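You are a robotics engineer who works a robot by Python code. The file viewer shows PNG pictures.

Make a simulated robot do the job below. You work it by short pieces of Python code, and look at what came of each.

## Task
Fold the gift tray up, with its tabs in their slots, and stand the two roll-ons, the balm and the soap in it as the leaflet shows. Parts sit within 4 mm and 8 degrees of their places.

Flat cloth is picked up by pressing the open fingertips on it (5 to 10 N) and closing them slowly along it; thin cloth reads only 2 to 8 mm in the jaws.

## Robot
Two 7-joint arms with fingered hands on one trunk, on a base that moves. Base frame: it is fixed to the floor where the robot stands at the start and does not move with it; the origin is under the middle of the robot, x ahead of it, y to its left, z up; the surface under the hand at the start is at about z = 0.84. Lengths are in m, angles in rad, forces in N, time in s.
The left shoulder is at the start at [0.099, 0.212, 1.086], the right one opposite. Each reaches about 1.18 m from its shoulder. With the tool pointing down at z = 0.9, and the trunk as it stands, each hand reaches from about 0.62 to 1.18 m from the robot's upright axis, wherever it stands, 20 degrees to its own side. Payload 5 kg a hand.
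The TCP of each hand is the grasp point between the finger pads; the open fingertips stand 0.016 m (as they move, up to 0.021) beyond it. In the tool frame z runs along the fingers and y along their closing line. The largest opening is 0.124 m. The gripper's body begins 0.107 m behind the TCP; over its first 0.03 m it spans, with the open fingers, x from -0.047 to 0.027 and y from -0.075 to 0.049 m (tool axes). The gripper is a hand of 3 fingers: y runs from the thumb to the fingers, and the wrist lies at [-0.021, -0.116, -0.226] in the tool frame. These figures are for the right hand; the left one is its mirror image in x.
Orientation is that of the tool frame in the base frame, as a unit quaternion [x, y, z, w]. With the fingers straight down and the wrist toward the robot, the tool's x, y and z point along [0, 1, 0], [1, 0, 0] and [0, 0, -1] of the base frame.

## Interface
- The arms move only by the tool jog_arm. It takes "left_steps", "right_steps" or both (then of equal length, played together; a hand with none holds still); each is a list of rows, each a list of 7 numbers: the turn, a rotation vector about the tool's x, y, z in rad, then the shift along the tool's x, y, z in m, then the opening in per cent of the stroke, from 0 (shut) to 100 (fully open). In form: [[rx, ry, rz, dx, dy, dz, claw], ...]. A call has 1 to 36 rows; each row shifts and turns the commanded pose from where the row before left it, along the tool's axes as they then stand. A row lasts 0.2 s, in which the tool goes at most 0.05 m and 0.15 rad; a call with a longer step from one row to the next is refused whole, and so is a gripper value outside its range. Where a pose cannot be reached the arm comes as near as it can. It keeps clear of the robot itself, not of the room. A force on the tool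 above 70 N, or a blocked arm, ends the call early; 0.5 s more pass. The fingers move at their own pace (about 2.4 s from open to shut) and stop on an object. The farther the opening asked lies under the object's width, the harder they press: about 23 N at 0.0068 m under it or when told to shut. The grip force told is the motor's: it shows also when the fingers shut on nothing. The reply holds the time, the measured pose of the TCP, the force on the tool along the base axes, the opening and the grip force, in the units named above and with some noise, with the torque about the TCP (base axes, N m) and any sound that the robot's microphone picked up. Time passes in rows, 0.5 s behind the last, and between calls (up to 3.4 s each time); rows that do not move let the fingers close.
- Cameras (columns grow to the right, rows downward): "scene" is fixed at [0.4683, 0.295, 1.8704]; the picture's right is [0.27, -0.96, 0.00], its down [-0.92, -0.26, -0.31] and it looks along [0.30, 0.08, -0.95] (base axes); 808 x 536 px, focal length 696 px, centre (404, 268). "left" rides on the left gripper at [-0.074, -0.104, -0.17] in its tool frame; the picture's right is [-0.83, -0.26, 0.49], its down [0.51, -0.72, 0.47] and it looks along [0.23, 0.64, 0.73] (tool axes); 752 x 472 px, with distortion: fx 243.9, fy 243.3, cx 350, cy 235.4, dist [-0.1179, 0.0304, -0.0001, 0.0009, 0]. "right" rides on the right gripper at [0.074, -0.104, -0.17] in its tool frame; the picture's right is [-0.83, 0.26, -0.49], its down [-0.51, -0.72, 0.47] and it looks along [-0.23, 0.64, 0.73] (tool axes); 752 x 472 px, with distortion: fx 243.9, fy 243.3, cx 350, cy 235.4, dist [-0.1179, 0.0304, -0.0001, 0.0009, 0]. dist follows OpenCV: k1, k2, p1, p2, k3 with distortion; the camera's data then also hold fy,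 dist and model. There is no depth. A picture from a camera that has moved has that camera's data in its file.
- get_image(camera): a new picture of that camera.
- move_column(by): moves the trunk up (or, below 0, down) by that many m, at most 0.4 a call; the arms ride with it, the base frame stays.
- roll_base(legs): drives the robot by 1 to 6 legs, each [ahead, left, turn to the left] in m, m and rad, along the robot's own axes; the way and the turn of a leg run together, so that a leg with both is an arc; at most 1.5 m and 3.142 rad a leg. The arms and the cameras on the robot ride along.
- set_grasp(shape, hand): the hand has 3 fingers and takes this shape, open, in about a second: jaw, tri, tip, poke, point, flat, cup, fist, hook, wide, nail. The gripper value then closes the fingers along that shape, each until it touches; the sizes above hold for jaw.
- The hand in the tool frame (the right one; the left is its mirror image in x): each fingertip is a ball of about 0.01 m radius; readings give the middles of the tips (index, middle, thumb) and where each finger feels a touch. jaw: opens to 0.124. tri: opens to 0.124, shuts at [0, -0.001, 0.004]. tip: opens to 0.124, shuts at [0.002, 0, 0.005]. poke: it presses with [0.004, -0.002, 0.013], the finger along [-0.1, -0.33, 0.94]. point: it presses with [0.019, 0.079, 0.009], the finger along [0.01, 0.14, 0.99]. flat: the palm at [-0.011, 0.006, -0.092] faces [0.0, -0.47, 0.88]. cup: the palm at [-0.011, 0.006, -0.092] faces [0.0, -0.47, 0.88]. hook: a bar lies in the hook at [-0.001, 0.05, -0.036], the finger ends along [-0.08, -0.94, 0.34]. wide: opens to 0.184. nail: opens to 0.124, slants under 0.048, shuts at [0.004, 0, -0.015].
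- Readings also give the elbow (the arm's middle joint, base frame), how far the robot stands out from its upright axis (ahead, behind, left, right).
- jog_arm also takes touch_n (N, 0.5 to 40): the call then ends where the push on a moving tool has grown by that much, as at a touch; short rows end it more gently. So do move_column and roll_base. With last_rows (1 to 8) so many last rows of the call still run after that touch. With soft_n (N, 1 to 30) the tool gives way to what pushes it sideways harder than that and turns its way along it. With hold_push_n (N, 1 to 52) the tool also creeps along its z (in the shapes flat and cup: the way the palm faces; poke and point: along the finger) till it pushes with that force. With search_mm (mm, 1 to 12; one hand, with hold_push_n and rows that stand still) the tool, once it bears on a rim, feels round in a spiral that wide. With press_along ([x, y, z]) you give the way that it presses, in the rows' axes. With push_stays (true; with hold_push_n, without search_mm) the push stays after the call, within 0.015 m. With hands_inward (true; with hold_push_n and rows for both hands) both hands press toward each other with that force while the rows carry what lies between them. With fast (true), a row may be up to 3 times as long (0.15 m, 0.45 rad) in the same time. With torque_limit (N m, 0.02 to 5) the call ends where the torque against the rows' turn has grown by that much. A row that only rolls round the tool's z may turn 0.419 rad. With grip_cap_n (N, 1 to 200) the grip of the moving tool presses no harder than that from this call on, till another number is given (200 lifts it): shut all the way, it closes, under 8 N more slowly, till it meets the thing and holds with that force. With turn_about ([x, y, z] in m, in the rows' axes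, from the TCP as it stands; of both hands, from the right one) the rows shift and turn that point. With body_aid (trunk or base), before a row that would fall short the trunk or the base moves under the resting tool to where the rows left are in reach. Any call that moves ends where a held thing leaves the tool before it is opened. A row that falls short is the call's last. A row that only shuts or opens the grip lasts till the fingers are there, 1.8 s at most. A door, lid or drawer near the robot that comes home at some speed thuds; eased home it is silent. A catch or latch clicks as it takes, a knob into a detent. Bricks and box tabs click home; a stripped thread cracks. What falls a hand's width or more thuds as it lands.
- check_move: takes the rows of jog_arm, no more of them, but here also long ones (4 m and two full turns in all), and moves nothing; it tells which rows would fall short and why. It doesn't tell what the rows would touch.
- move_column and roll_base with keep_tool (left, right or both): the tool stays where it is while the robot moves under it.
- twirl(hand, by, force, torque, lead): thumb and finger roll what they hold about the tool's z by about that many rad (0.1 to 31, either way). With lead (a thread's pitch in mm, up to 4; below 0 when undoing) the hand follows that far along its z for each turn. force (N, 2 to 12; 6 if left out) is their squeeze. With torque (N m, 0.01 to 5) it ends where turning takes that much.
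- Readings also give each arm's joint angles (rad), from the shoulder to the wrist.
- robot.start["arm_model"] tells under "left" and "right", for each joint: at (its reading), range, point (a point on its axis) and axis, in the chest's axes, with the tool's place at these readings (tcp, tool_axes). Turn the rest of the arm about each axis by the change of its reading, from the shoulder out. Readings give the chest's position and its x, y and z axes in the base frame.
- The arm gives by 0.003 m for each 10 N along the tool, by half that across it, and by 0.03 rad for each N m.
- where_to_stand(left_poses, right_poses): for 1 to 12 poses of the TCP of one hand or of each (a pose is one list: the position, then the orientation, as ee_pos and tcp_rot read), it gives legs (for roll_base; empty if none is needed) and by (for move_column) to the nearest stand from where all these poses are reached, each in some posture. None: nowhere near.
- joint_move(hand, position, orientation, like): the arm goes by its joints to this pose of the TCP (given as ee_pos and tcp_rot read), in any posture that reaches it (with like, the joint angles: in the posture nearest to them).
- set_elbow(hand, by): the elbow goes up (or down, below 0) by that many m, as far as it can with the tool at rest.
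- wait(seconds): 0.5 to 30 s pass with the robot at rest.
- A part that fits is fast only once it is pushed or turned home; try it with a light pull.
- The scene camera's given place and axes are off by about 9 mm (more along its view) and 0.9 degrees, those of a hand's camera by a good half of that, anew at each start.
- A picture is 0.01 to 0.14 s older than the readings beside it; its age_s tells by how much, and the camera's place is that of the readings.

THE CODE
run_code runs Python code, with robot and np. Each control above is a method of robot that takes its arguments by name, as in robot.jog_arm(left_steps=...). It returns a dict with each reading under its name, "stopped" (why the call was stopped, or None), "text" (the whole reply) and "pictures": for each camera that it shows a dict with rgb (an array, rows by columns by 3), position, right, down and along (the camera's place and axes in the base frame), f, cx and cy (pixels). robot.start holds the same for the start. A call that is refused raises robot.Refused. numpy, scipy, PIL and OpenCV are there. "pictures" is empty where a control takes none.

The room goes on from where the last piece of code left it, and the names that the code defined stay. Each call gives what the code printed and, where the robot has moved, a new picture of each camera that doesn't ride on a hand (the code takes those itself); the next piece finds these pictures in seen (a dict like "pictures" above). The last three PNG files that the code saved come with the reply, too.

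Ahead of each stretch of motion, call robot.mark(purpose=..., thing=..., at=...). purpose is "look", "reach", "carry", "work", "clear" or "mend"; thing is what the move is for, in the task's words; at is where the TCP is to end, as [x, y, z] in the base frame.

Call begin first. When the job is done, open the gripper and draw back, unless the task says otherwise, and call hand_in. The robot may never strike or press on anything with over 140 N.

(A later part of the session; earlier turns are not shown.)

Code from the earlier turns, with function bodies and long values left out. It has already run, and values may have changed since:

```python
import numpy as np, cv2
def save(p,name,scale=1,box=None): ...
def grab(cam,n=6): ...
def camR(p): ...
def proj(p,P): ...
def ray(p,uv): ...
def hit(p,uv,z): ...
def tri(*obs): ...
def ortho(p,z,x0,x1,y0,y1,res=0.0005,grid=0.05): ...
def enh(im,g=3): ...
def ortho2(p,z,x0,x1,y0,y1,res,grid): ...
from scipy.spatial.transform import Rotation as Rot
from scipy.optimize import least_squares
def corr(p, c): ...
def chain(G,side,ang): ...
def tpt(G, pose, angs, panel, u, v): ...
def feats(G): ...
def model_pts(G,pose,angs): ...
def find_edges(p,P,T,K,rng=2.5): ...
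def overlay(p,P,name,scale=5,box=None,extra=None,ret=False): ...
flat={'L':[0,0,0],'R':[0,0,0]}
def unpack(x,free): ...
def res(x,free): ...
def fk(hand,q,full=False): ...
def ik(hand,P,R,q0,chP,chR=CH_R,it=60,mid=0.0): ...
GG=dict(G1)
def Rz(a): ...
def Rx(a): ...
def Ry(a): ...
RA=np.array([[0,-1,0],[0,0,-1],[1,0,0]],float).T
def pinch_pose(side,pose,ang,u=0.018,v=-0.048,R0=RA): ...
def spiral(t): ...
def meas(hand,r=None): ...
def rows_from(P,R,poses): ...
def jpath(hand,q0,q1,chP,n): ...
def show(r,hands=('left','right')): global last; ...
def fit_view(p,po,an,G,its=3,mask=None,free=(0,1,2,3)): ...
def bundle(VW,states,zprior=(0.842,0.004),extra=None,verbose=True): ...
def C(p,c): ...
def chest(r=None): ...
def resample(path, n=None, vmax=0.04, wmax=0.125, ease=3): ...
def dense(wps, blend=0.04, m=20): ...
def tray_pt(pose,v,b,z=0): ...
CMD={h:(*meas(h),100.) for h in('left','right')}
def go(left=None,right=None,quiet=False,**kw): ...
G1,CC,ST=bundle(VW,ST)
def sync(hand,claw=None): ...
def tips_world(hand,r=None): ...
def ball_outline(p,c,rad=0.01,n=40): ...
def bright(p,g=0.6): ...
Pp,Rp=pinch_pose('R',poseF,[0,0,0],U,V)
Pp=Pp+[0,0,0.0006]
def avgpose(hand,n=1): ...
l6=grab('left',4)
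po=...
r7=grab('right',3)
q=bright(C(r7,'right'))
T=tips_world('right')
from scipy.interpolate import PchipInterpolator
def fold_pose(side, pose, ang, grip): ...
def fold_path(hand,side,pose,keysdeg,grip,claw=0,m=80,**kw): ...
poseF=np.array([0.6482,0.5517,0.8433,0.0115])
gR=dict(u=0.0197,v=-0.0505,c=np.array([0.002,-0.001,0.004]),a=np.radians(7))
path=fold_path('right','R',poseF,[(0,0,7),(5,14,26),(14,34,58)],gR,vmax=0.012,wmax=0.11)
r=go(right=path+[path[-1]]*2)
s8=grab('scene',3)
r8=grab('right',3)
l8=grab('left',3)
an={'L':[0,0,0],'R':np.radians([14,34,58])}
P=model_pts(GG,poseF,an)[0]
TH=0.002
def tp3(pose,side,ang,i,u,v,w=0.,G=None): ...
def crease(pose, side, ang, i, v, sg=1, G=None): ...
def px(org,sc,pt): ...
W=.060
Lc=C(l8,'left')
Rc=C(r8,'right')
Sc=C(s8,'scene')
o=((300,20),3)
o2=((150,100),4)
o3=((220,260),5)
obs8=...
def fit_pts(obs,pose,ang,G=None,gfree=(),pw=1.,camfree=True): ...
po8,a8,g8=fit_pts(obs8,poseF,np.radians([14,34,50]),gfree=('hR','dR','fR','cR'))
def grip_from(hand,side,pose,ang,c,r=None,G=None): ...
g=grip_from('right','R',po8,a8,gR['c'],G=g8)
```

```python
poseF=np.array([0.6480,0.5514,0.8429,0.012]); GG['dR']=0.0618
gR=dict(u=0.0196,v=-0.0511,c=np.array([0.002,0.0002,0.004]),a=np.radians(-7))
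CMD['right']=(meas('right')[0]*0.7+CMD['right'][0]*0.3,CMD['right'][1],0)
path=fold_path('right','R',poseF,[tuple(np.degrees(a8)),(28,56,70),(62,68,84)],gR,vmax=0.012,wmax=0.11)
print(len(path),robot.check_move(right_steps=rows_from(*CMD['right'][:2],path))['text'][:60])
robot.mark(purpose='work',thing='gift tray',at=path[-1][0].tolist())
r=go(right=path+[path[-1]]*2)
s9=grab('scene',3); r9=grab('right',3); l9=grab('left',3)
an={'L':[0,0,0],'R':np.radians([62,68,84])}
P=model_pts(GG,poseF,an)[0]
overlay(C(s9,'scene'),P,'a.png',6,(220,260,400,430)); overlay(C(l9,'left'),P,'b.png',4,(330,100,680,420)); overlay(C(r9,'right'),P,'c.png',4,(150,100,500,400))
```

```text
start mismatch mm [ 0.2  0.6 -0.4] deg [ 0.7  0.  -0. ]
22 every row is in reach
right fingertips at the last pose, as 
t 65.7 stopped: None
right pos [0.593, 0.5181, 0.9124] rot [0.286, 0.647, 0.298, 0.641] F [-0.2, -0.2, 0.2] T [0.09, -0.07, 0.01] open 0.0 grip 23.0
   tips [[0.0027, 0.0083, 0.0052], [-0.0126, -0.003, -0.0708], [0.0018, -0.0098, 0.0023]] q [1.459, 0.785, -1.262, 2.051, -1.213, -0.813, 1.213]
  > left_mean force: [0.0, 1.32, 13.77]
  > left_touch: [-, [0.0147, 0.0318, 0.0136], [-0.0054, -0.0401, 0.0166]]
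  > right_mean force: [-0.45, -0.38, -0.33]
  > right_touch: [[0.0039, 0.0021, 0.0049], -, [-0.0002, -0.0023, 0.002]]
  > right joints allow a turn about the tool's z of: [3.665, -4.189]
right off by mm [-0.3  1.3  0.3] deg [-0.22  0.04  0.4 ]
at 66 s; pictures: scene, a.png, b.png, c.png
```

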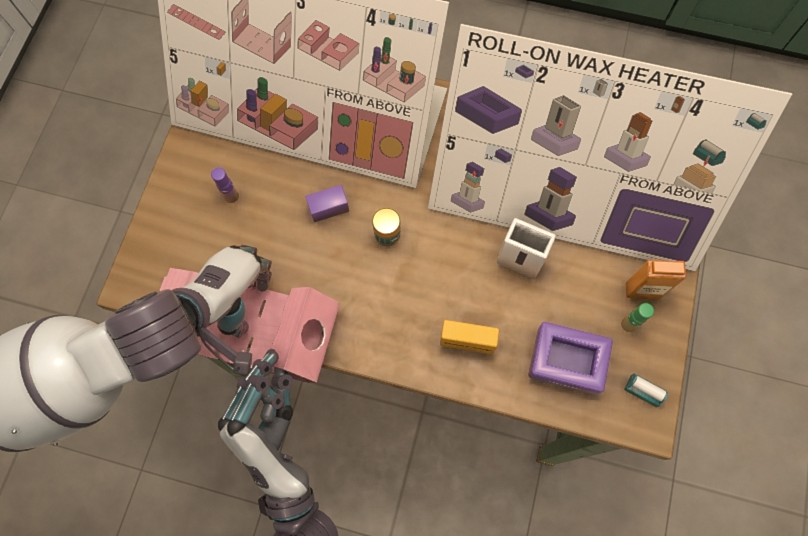

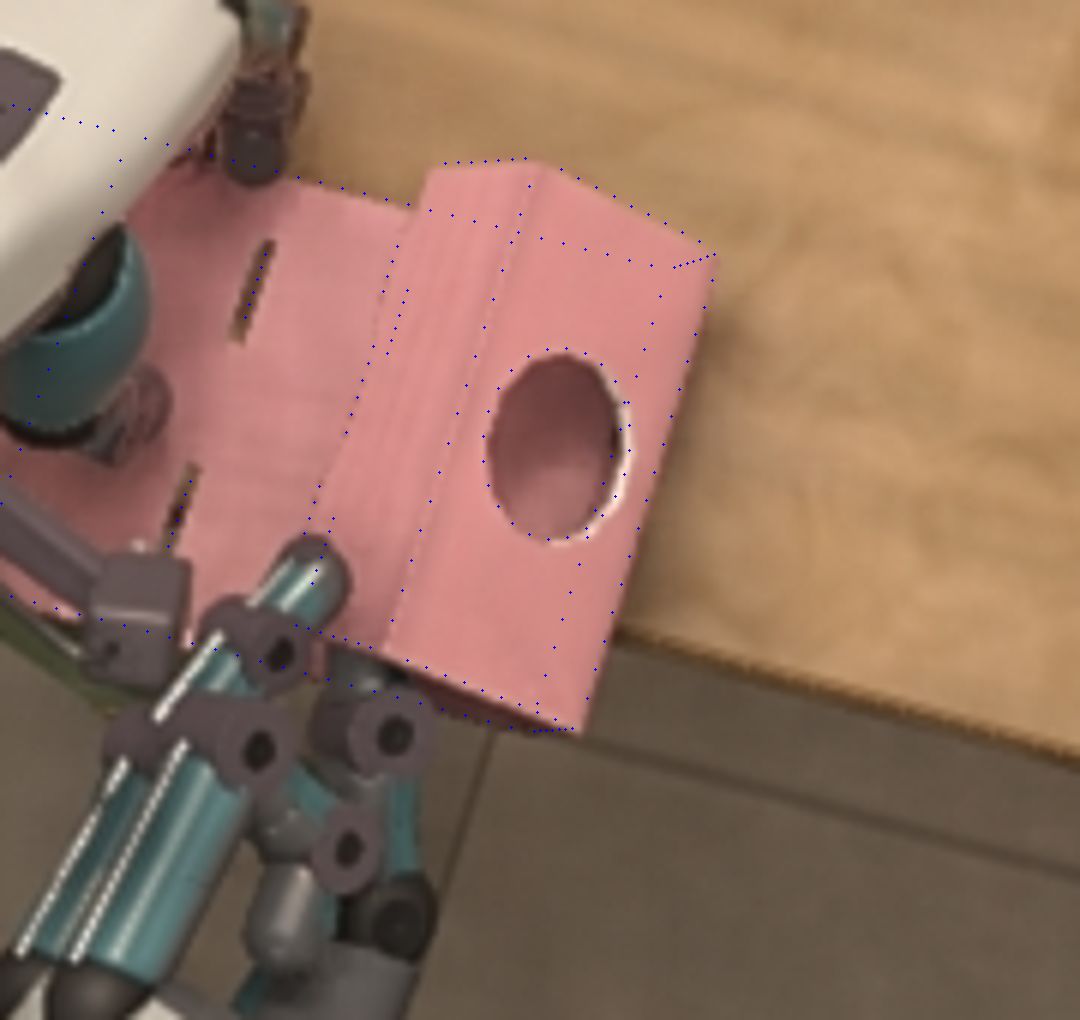

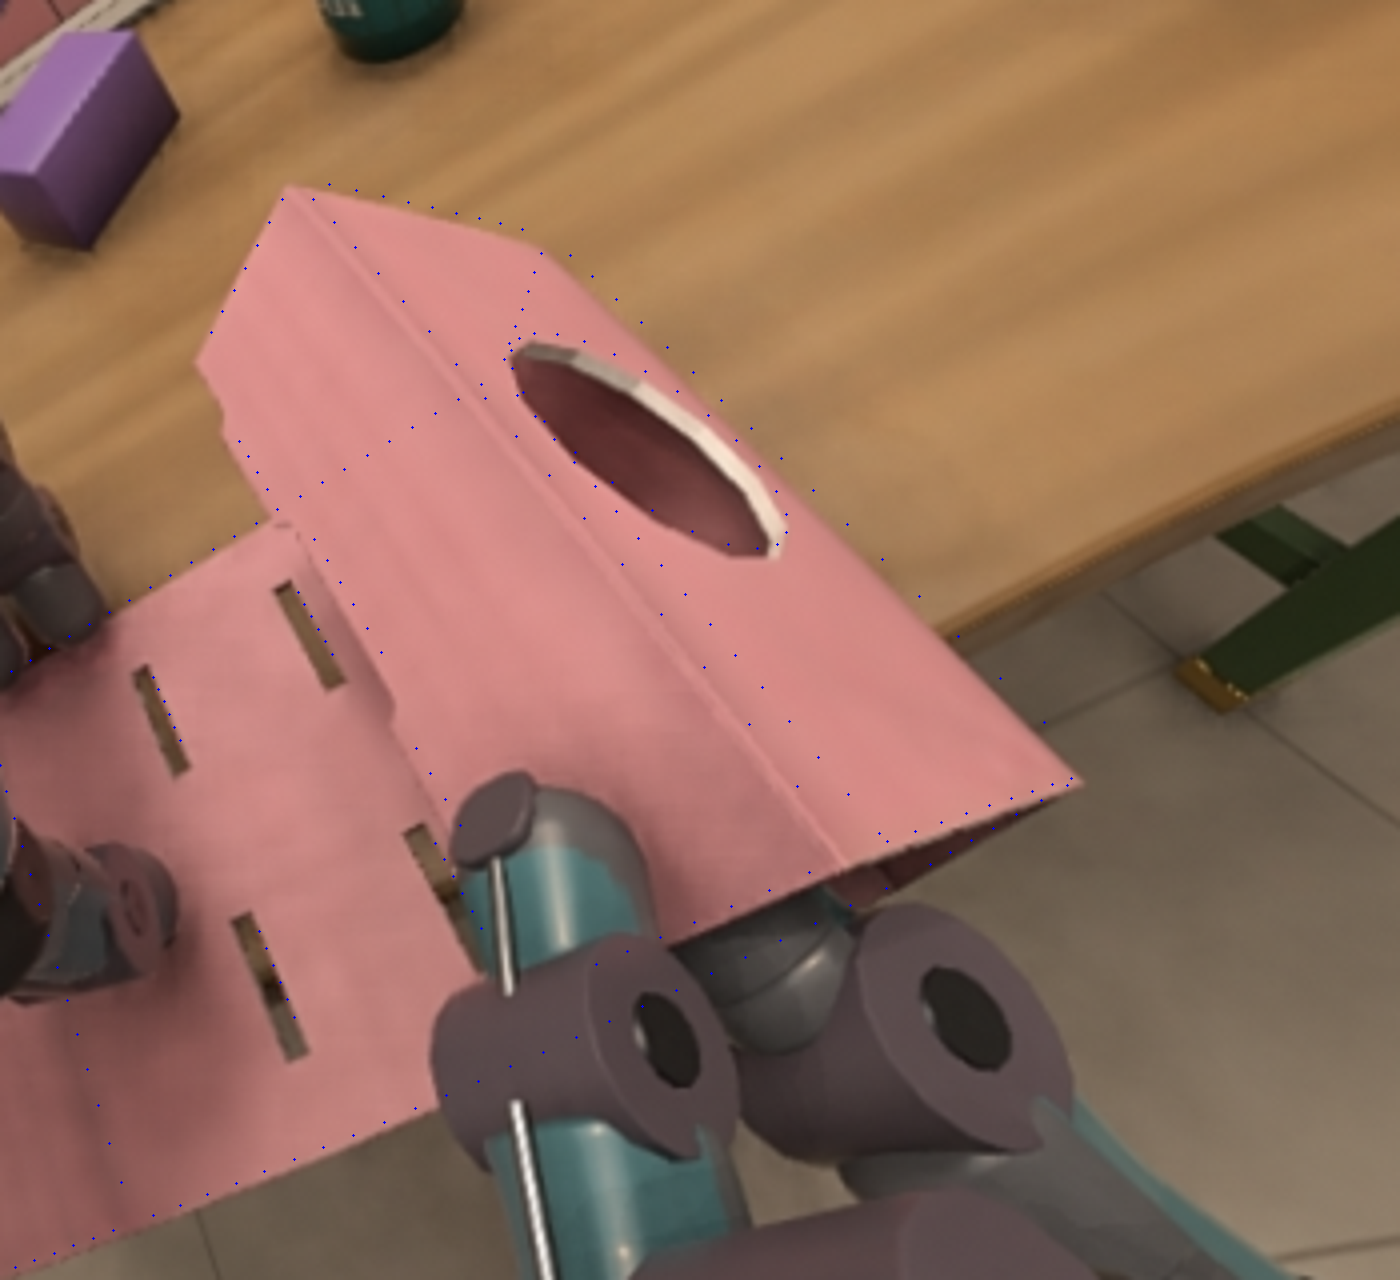

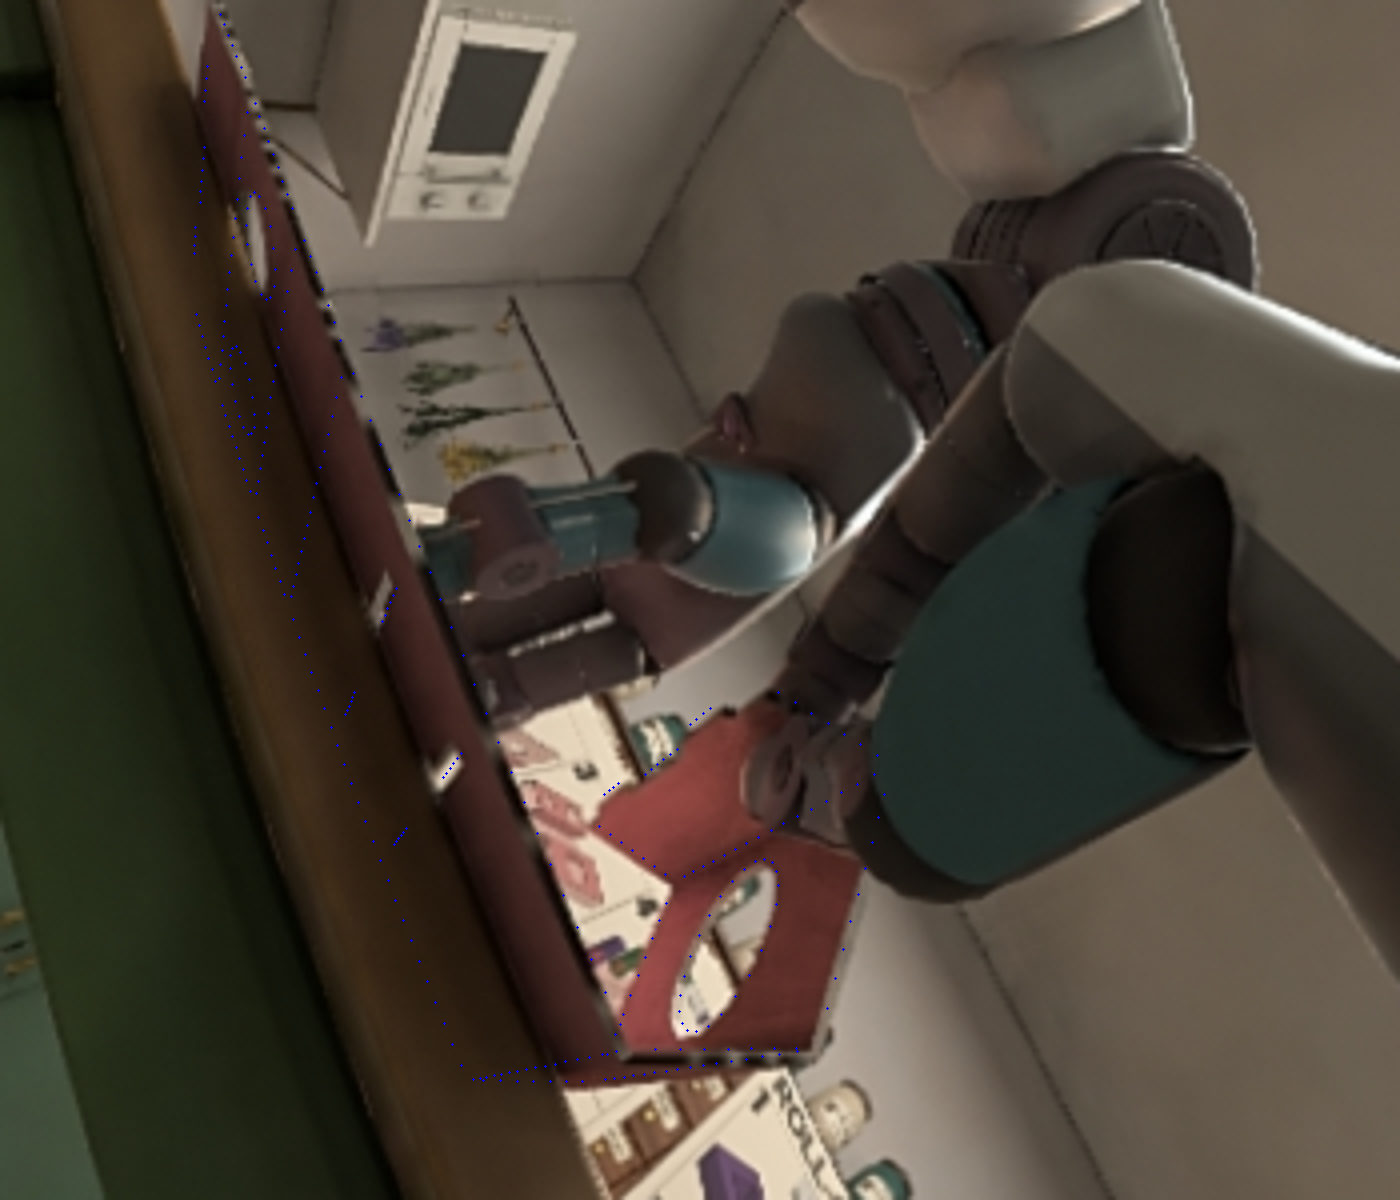

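```python
def tab_ik(side,db,z,tot=270.):
    # db: tab tip past the slot's middle (inward), z: above the base's mid-plane
    s=1 if side=='L' else -1
    def f(a):
        p,d=chain(GG,side,a)[2]; t=p+d*(GG['f'+side]+GG['tab']); return [t[0]-(GG['s'+side]-s*db),t[1]-z,(sum(a)-np.radians(tot))*0.03]
    return np.degrees(least_squares(f,np.radians([90,85,95])).x)
def tab_fk(side,a):
    s=1 if side=='L' else -1; p,d=chain(GG,side,np.radians(a))[2]; t=p+d*(GG['f'+side]+GG['tab']); return np.round([(GG['s'+side]-t[0])*s*1000,t[1]*1000],1)
hov=tab_ik('R',0,0.0055,269); print(hov)
K=[(62,68,84),(84,69,91),(95,76,95),tuple(hov)]
for k in K: print(k,tab_fk('R',k))
CMD['right']=(meas('right')[0]*0.7+CMD['right'][0]*0.3,CMD['right'][1],0)
gR['a']=np.radians(-8)
path=fold_path('right','R',poseF,K,gR,vmax=0.008,wmax=0.09)
print(len(path),robot.check_move(right_steps=rows_from(*CMD['right'][:2],path))['text'][:60])
robot.mark(purpose='work',thing='gift tray',at=path[-1][0].tolist())
r=go(right=path+[path[-1]]*2)
s10=grab('scene',3); r10=grab('right',3); l10=grab('left',4)
an={'L':[0,0,0],'R':np.radians(hov)}
P=model_pts(GG,poseF,an)[0]
overlay(C(s10,'scene'),P,'a.png',7,(220,260,370,410)); save(l10,'b.png',6,(340,170,600,400)); overlay(bright(C(r10,'right')),P,'c.png',5,(200,180,450,420))
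```

```text
[90.0144051  83.85851462 95.12708028]
(62, 68, 84) [-8.6 58.3]
(84, 69, 91) [ 5.4 30.5]
(95, 76, 95) [4.6 8.5]
(np.float64(90.01440510011366), np.float64(83.85851461982318), np.float64(95.12708027937647)) [-0.   5.5]
start mismatch mm [-0.2  0.9  0.2] deg [ 1.  0. -0.]
14 every row is in reach
right fingertips at the last pose, as 
t 69.1 stopped: None
right pos [0.593, 0.5413, 0.8663] rot [-0.051, 0.706, -0.038, 0.705] F [-1.1, 0.3, -0.4] T [0.08, 0.0, 0.01] open 0.0 grip 23.2
   tips [[0.0027, 0.0083, 0.0052], [-0.0126, -0.003, -0.0708], [0.0005, -0.0093, 0.003]] q [1.958, 0.819, -1.719, 2.121, -0.419, -0.691, 0.098]
  > left_mean force: [0.11, -0.18, 14.35]
  > left_touch: [-, [0.0164, 0.0314, 0.0141], [-0.0046, -0.0396, 0.0157]]
  > right_mean force: [-0.86, 0.14, -0.05]
  > right_touch: [[0.0033, 0.0014, 0.0046], -, [-0.0003, -0.0014, 0.003]]
  > right joints allow a turn about the tool's z of: [4.538, -3.142]
right off by mm [-0.   0.2 -1.4] deg [-0.22  0.14  0.36]
at 69 s; pictures: scene, a.png, b.png, c.png
```

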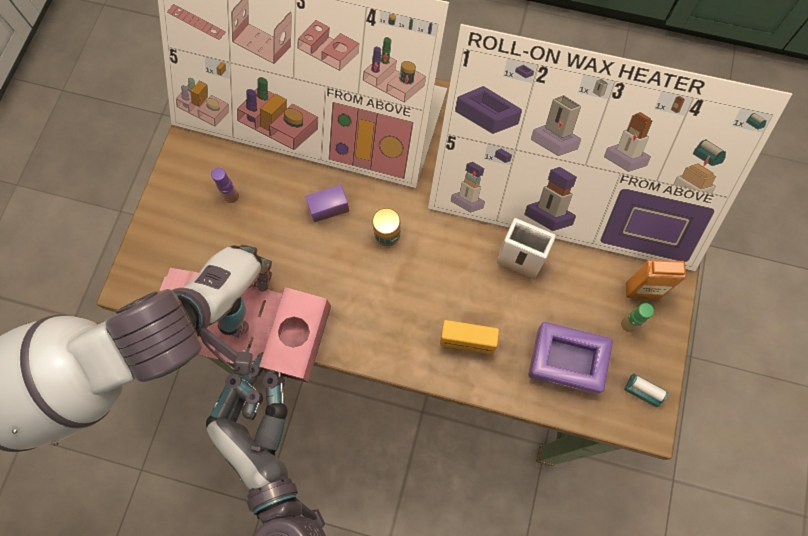

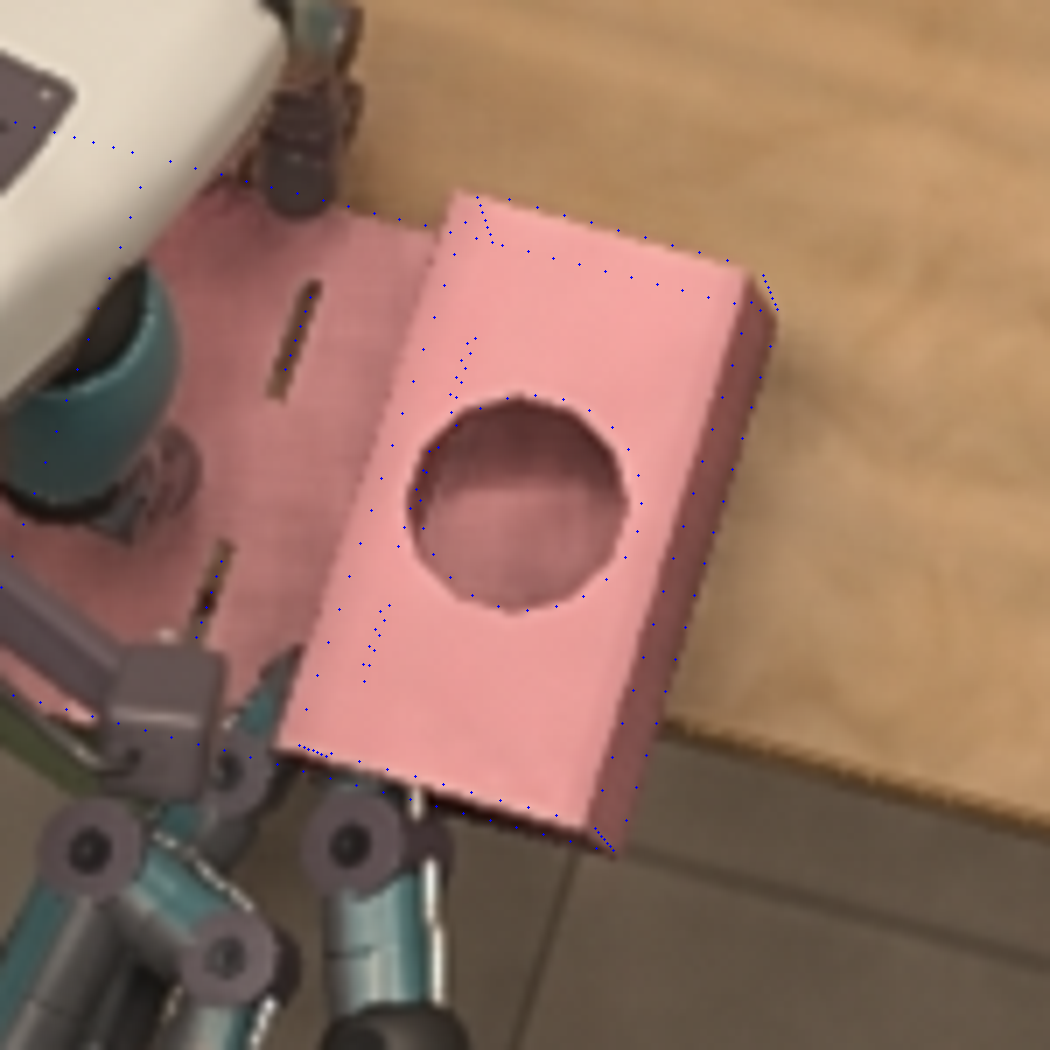

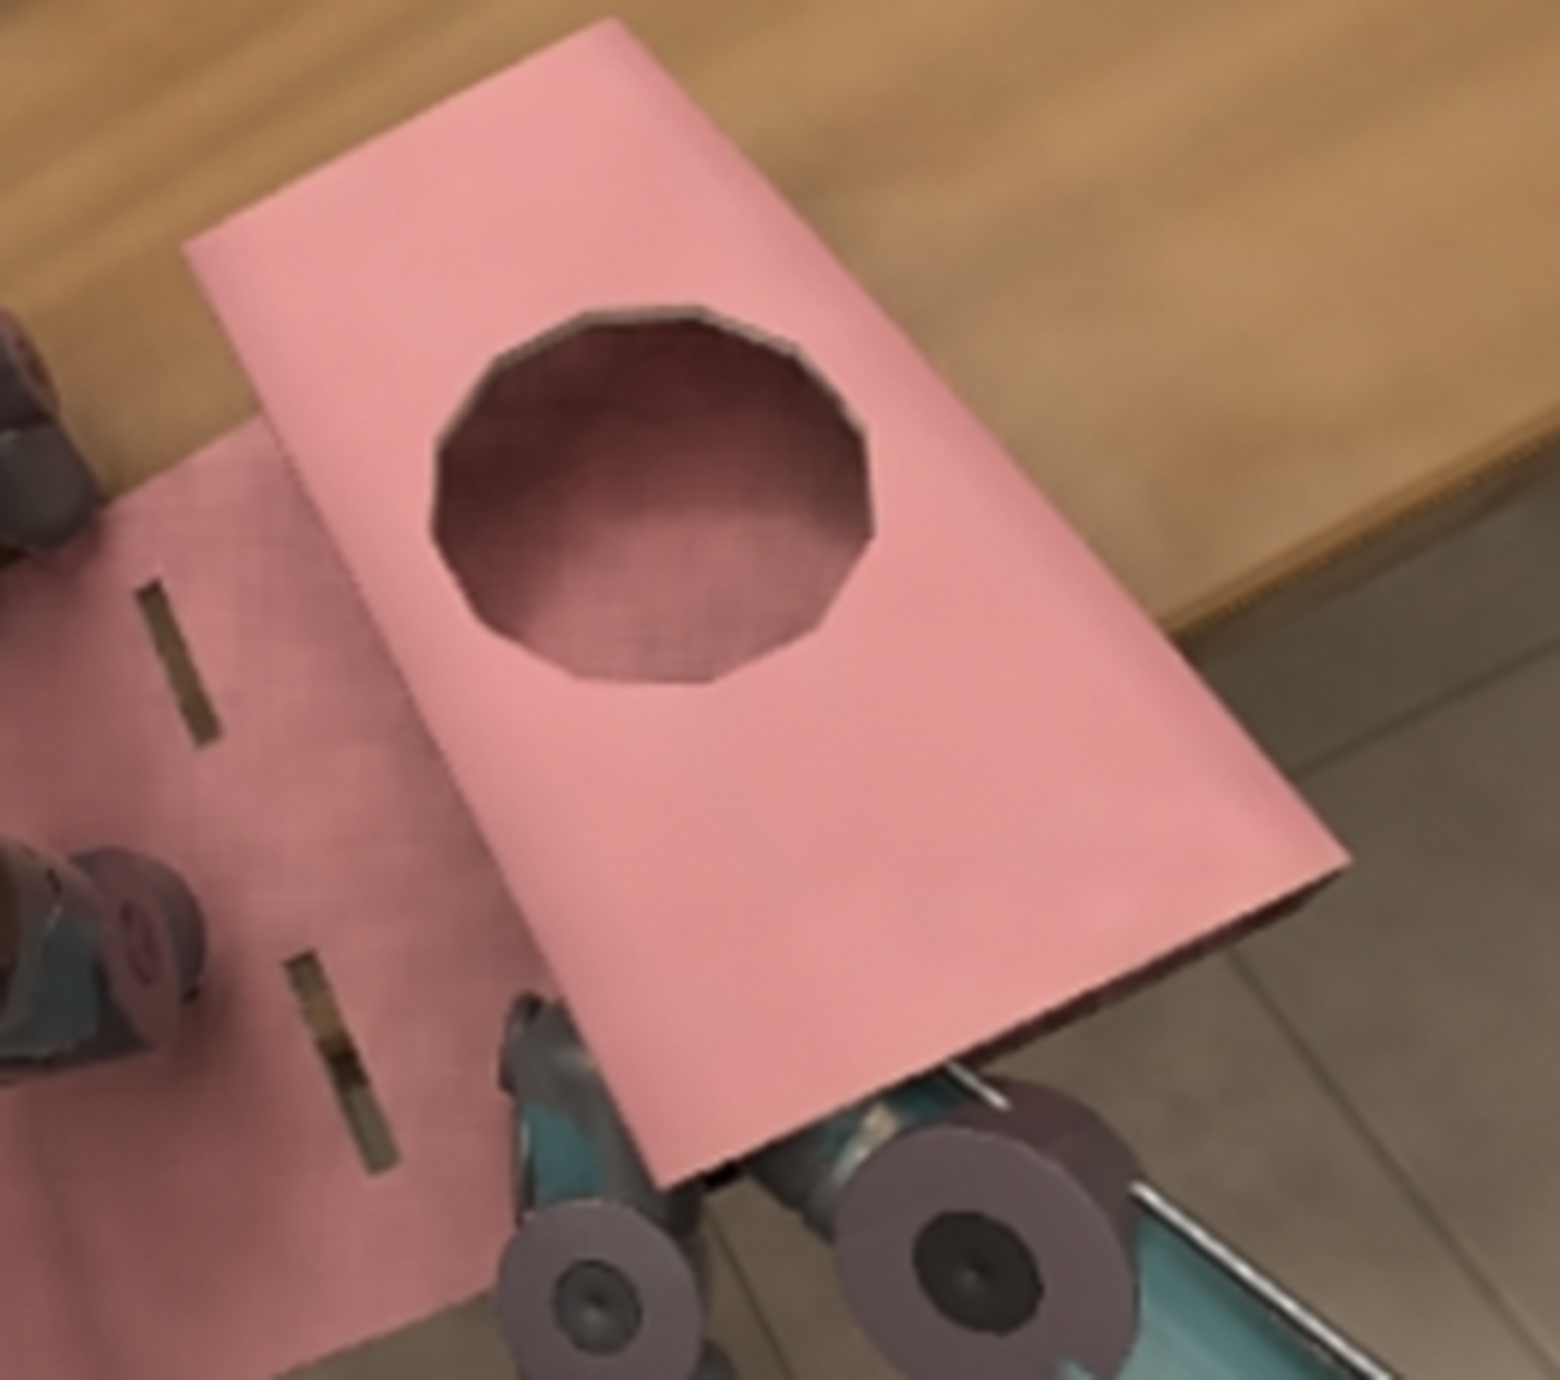

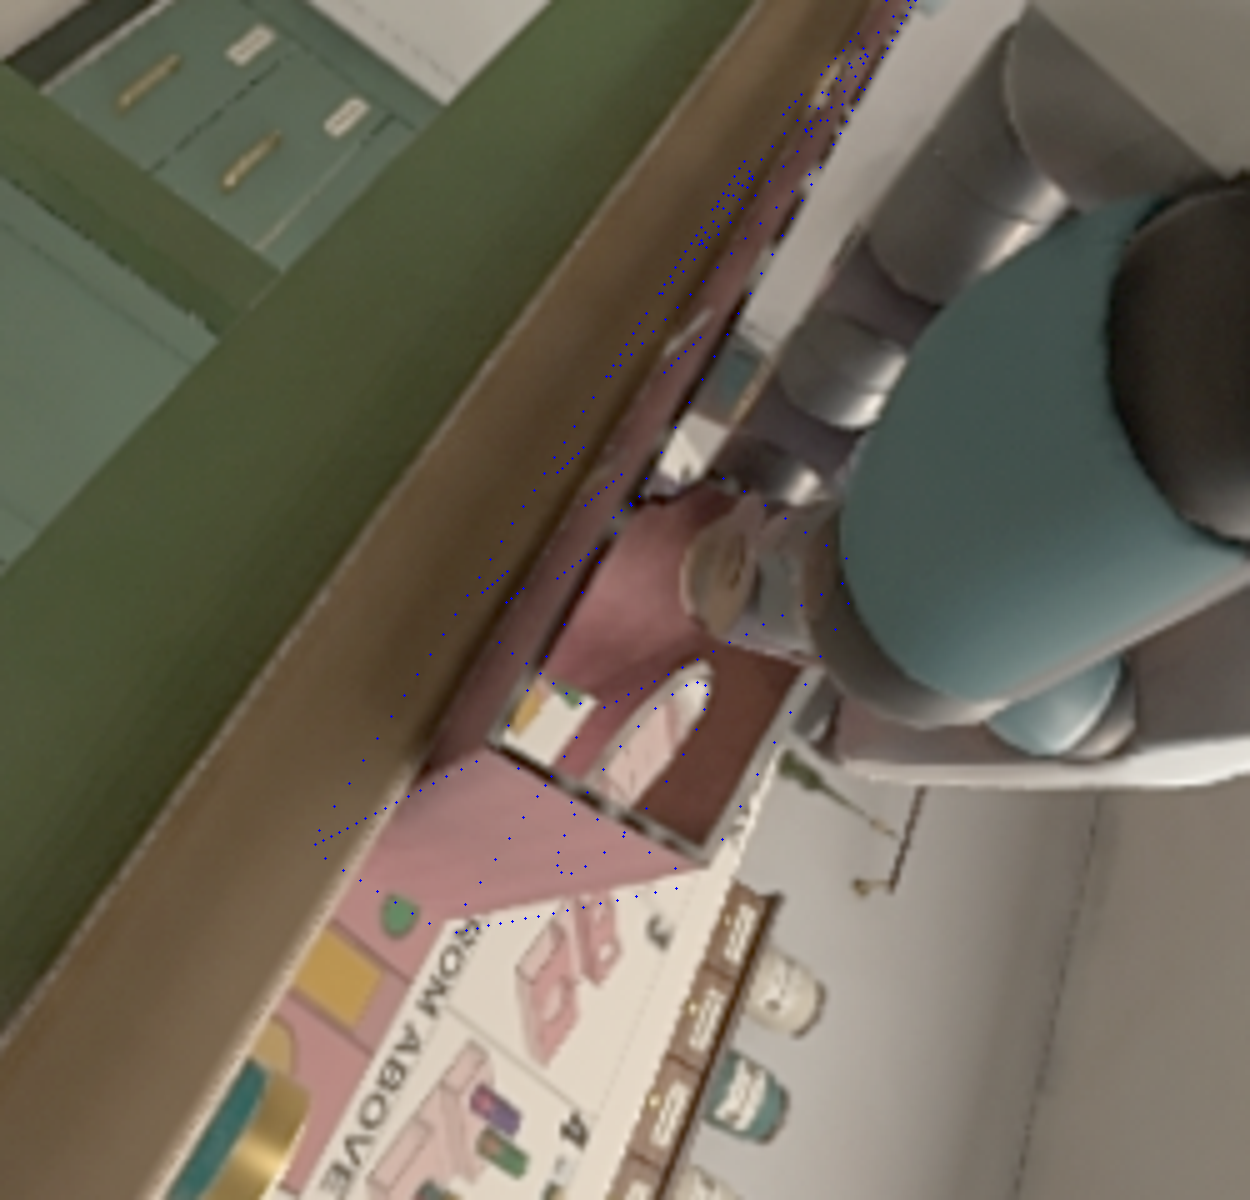

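```python
def hinge(pose,side,ang,i,v,db=0,dz=0,G=None):
    p,d=chain(G or GG,side,ang)[i]; return tray_pt(pose,v,p[0]+db,p[1]+dz)
Lc=C(l10,'left');Rc=C(r10,'right');Sc=C(s10,'scene')
o=((340,170),6); o2=((200,180),5); o3=((220,260),7); e=0.001
obs10=[(Lc,px(*o,(183,245)),lambda p,a,G:hinge(p,'R',a,2,W,e,0.0005,G)),
(Lc,px(*o,(665,1190)),lambda p,a,G:hinge(p,'R',a,2,-W,e,0.0005,G)),
(Lc,px(*o,(613,15)),lambda p,a,G:hinge(p,'R',a,1,W,-e*.7,e*.7,G)),
(Lc,px(*o,(1352,860)),lambda p,a,G:hinge(p,'R',a,1,-W,-e,e*.4,G)),
(Lc,px(*o,(148,587)),lambda p,a,G:tp3(p,'R',a,-1,G['sL'],.044,TH/2,G)),
(Lc,px(*o,(383,1170)),lambda p,a,G:tp3(p,'R',a,-1,G['sL'],-.044,TH/2,G)),
(Lc,px(*o,(300,958)),lambda p,a,G:tp3(p,'R',a,-1,G['sL'],-.016,TH/2,G)),
(Sc,px(*o3,(455,188)),lambda p,a,G:hinge(p,'R',a,2,W,e,0.0005,G)),
(Sc,px(*o3,(277,746)),lambda p,a,G:hinge(p,'R',a,2,-W,e,0.0005,G)),
(Sc,px(*o3,(750,272)),lambda p,a,G:hinge(p,'R',a,1,W,-e*.7,e*.7,G)),
(Sc,px(*o3,(583,828)),lambda p,a,G:hinge(p,'R',a,1,-W,-e*.7,e*.7,G)),
(Sc,px(*o3,(778,314)),lambda p,a,G:hinge(p,'R',a,0,W,-e,0,G)),
(Sc,px(*o3,(623,855)),lambda p,a,G:hinge(p,'R',a,0,-W,-e,0,G)),
(Sc,px(*o3,(314,282)),lambda p,a,G:tp3(p,'R',a,-1,G['sL'],.044,TH/2,G)),
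(Sc,px(*o3,(276,399)),lambda p,a,G:tp3(p,'R',a,-1,G['sL'],.016,TH/2,G)),
(Rc,px(*o2,(494,741)),lambda p,a,G:hinge(p,'R',a,0,-W,0,0,G)),
(Rc,px(*o2,(706,857)),lambda p,a,G:hinge(p,'R',a,1,-W,0,0,G)),
(Rc,px(*o2,(595,703)),lambda p,a,G:crease(p,'R',a,2,W,1,G)),
(Rc,px(*o2,(643,497)),lambda p,a,G:tp3(p,'R',a,2,G['fR'],-W+.003,0,G)),
]
po10,a10,g10=fit_pts(obs10,poseF,np.radians(hov),gfree=('hR','dR','B'))
Gs=dict(GG); GG.update(g10); print('tab db,z',tab_fk('R',np.degrees(a10))); g=grip_from('right','R',po10,a10,gR['c'],G=g10); print(g); GG.update(Gs)
def outline(pose,side,ang,G,w):
    P=[]
    for i,L in enumerate([G['h'+side],G['d'+side],G['f'+side]]):
        for u in np.linspace(0,L,12):
            for sg in(1,-1): P.append(tp3(pose,side,ang,i,u,sg*(W-(.003*u/L if i==2 else 0)),w,G))
    for v in np.linspace(-.0405,-.0195,8): P.append(tp3(pose,side,ang,2,G['f'+side]+.003,v,w,G))
    for v in np.linspace(-.044,-.016,8):
        for d in(-.00225,.00225): P.append(tp3(pose,side,ang,-1,G['s'+side]+d,v,-TH/2,G))
    return np.array(P)
overlay(bright(Rc,0.45),outline(po10,'R',a10,g10,0),'a.png',12,(285,240,385,360))
save(bright(Rc,0.45),'b.png',12,(285,240,385,360))
```

```text
pose [0.6472 0.5529 0.8424 0.0175] ang [ 93.9  79.7 113. ] sum 286.5 {'hR': np.float64(35.6), 'dR': np.float64(61.2), 'B': np.float64(71.0)}
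[[0.1, 0.7], [-0.1, -0.1], [-0.2, -0.2], [0.3, 0.0], [-0.5, -0.5], [0.6, 0.3], [-0.4, -0.4], [0.3, 0.4], [0.4, -0.2], [-0.3, -0.4], [-0.2, -0.3], [0.2, 0.6], [-0.5, 0.4], [0.1, -0.6], [-0.2, 0.1], [-0.0, 0.1], [-0.3, -0.1], [-0.7, -0.3], [9.9, 0.2]]
tab db,z [-8.9  7. ]
u,v,w [ 0.0205 -0.0504 -0.003 ] tool vs flap deg [-0.1  0.1  9.3]
{'u': np.float64(0.020544297832100454), 'v': np.float64(-0.050389913367379226), 'c': array([ 0.00150806, -0.00279595,  0.0039956 ]), 'a': np.float64(0.16275065733251778)}
at 69 s; pictures: a.png, b.png
```

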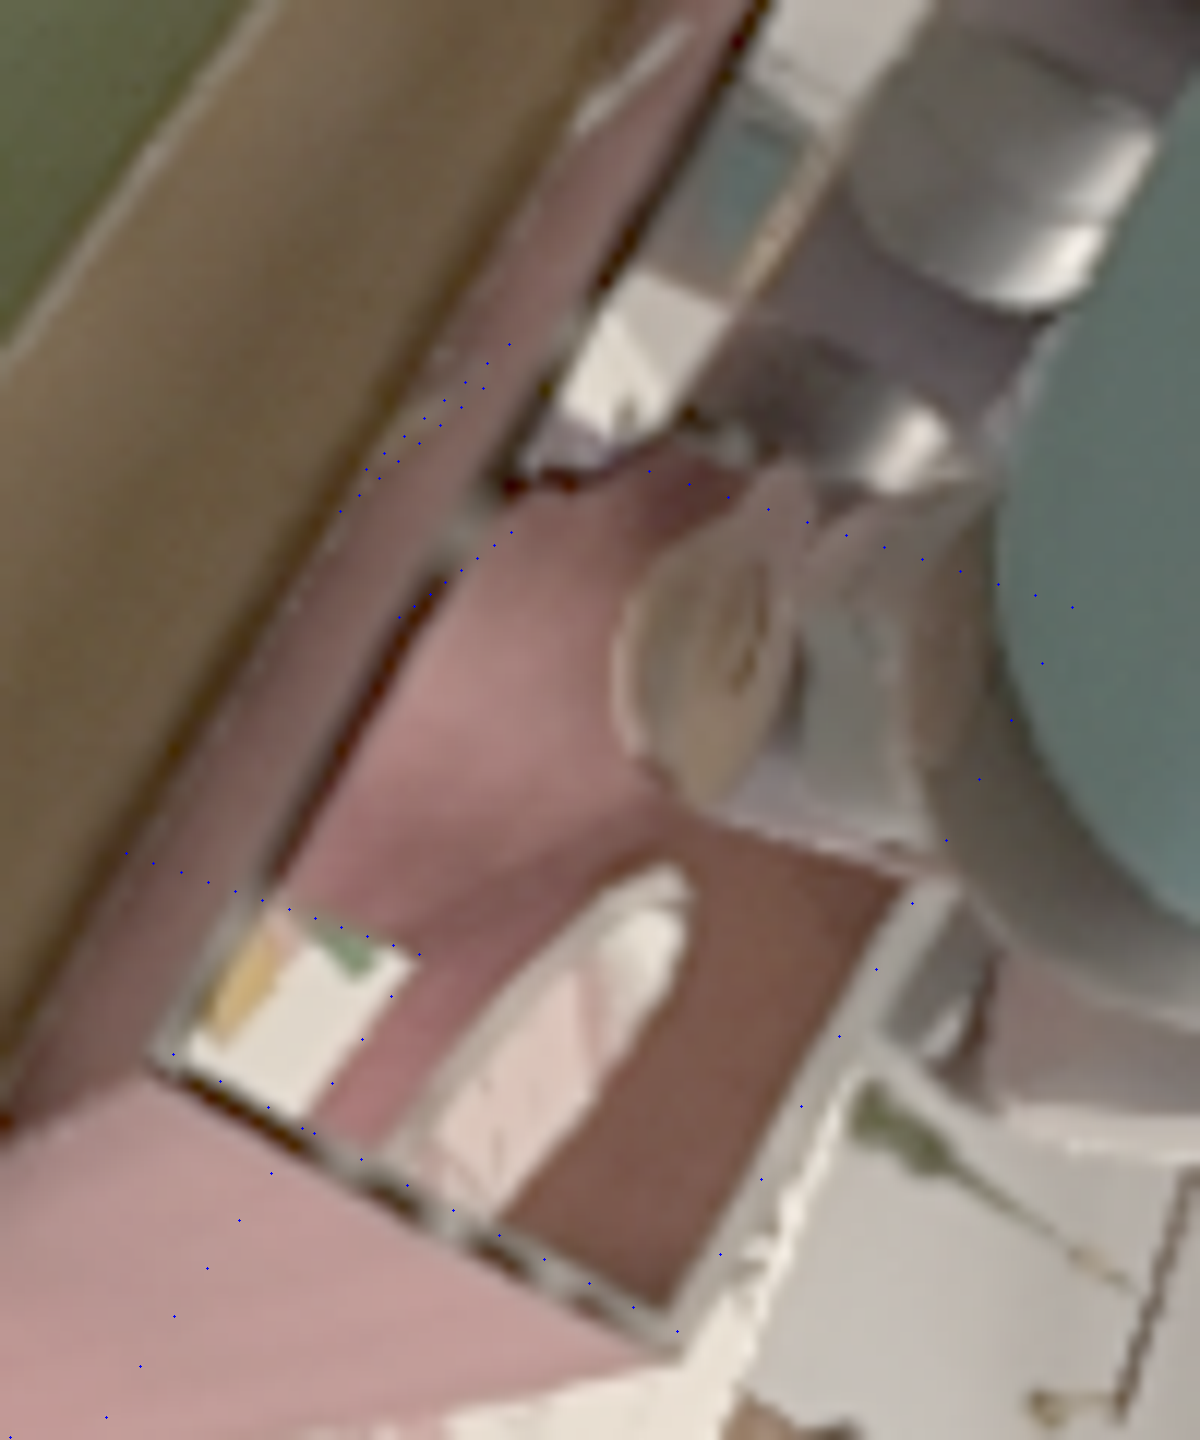

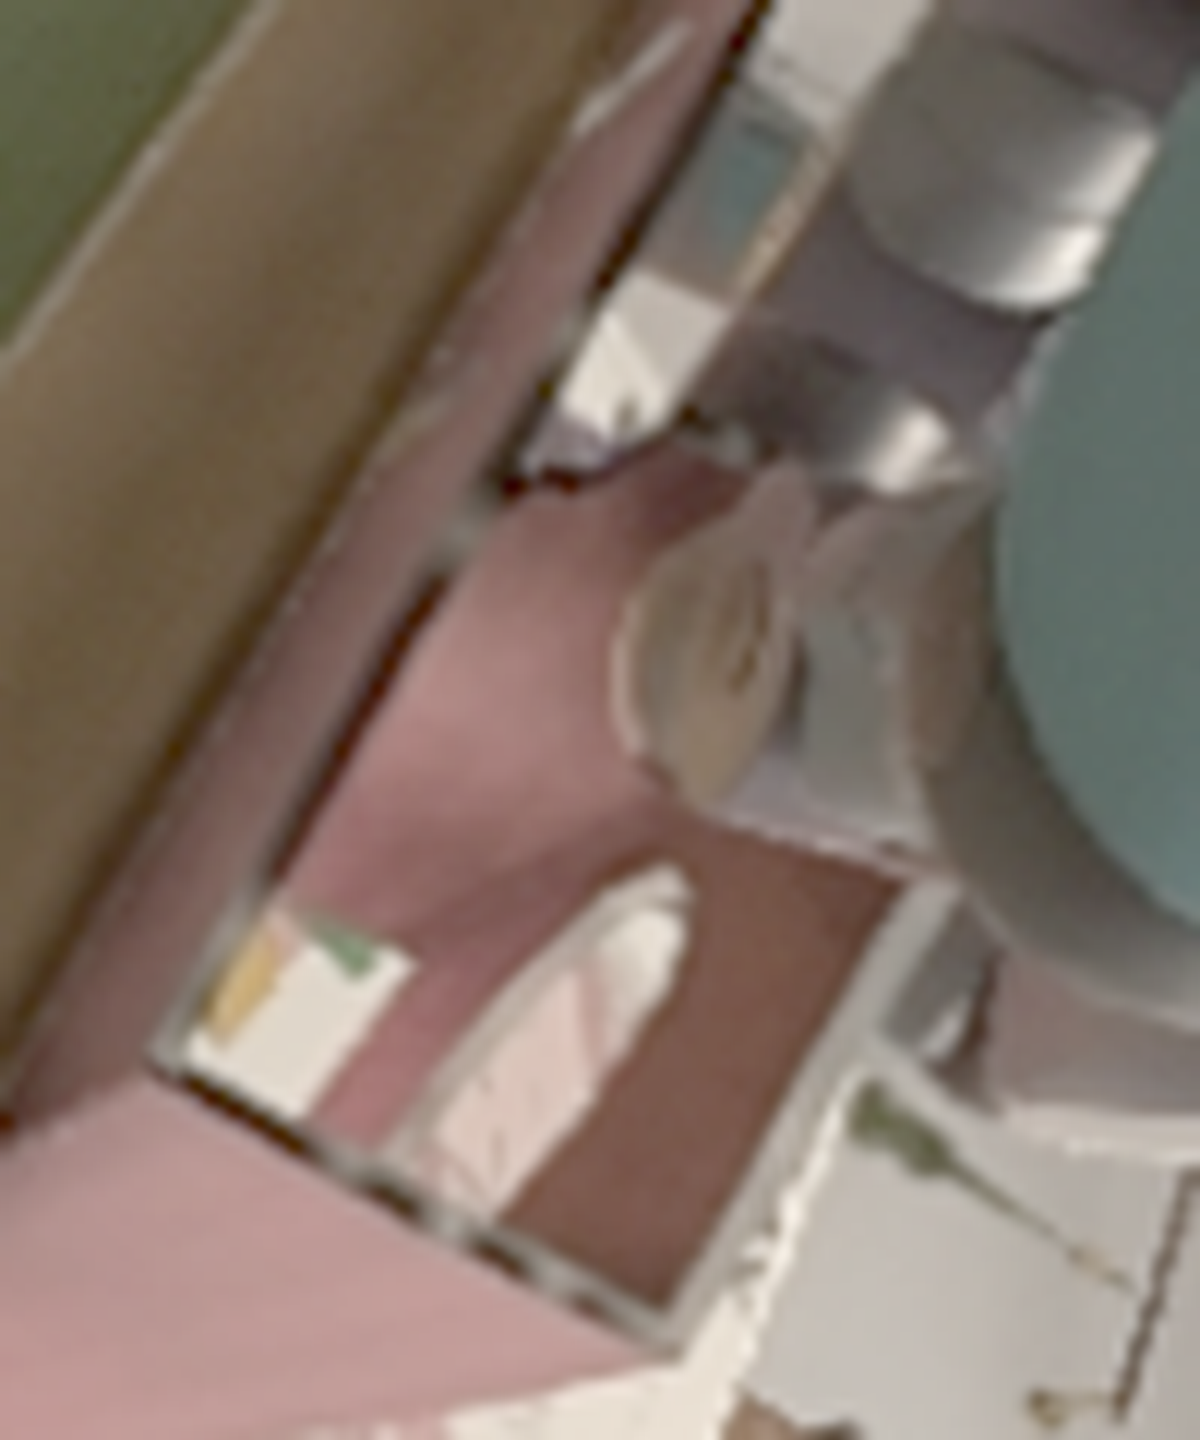

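```python
o4=((285,240),12)
obs10b=obs10[:-1]+[(Rc,px(*o4,(681,423)),lambda p,a,G:tp3(p,'R',a,2,G['fR'],-W+.003,0,G))]
po10,a10,g10=fit_pts(obs10b,poseF,np.radians(hov),gfree=('hR','dR','B'))
Gs=dict(GG); GG.update(g10); print('tab db,z',tab_fk('R',np.degrees(a10))); g=grip_from('right','R',po10,a10,gR['c'],G=g10); print(g); GG.update(Gs)
overlay(bright(Rc,0.45),outline(po10,'R',a10,g10,0),'a.png',12,(285,240,385,360))
po=poseF.copy(); po[2]=0.844
def maskL(P,PN): return np.array([(k=='B' and p[1]>0.565) or (k!='B' and k[0]=='L') for p,k in zip(P,PN)])
for p,c in((s10,'scene'),(l10,'left'),(l6,'left'),(l8,'left')):
    q,ob=fit_view(C(p,c),po,flat,G1,its=3,free=(0,1,3),mask=maskL); print(c,q.round(4),ob[2].sum())
```

```text
pose [0.6469 0.553  0.8424 0.0179] ang [ 93.9  78.4 105.4] sum 277.7 {'hR': np.float64(35.6), 'dR': np.float64(61.4), 'B': np.float64(71.2)}
[[-0.3, -0.0], [-0.1, -0.2], [0.0, 0.1], [0.3, 0.1], [-0.4, -0.3], [0.7, 0.4], [-0.3, -0.3], [0.2, 0.2], [0.3, -0.3], [-0.2, -0.3], [-0.1, -0.2], [0.3, 0.7], [-0.4, 0.4], [0.0, -0.6], [-0.2, 0.1], [0.2, 0.1], [-0.1, -0.0], [0.4, 0.0], [-0.3, -0.1]]
tab db,z [-3.5  7.2]
u,v,w [ 0.0221 -0.0501 -0.0001] tool vs flap deg [-0.   0.1  0.5]
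{'u': np.float64(0.02206539655227392), 'v': np.float64(-0.050130258808422), 'c': array([1.99882598e-03, 6.84598799e-05, 3.99990533e-03]), 'a': np.float64(0.00892583694394556)}
scene [0.6458 0.5513 0.844  0.0115] 15
left [0.6466 0.5526 0.844  0.017 ] 48
left [0.649  0.5507 0.844  0.0117] 59
left [0.6472 0.5503 0.844  0.0146] 59
at 69 s; pictures: a.png
```

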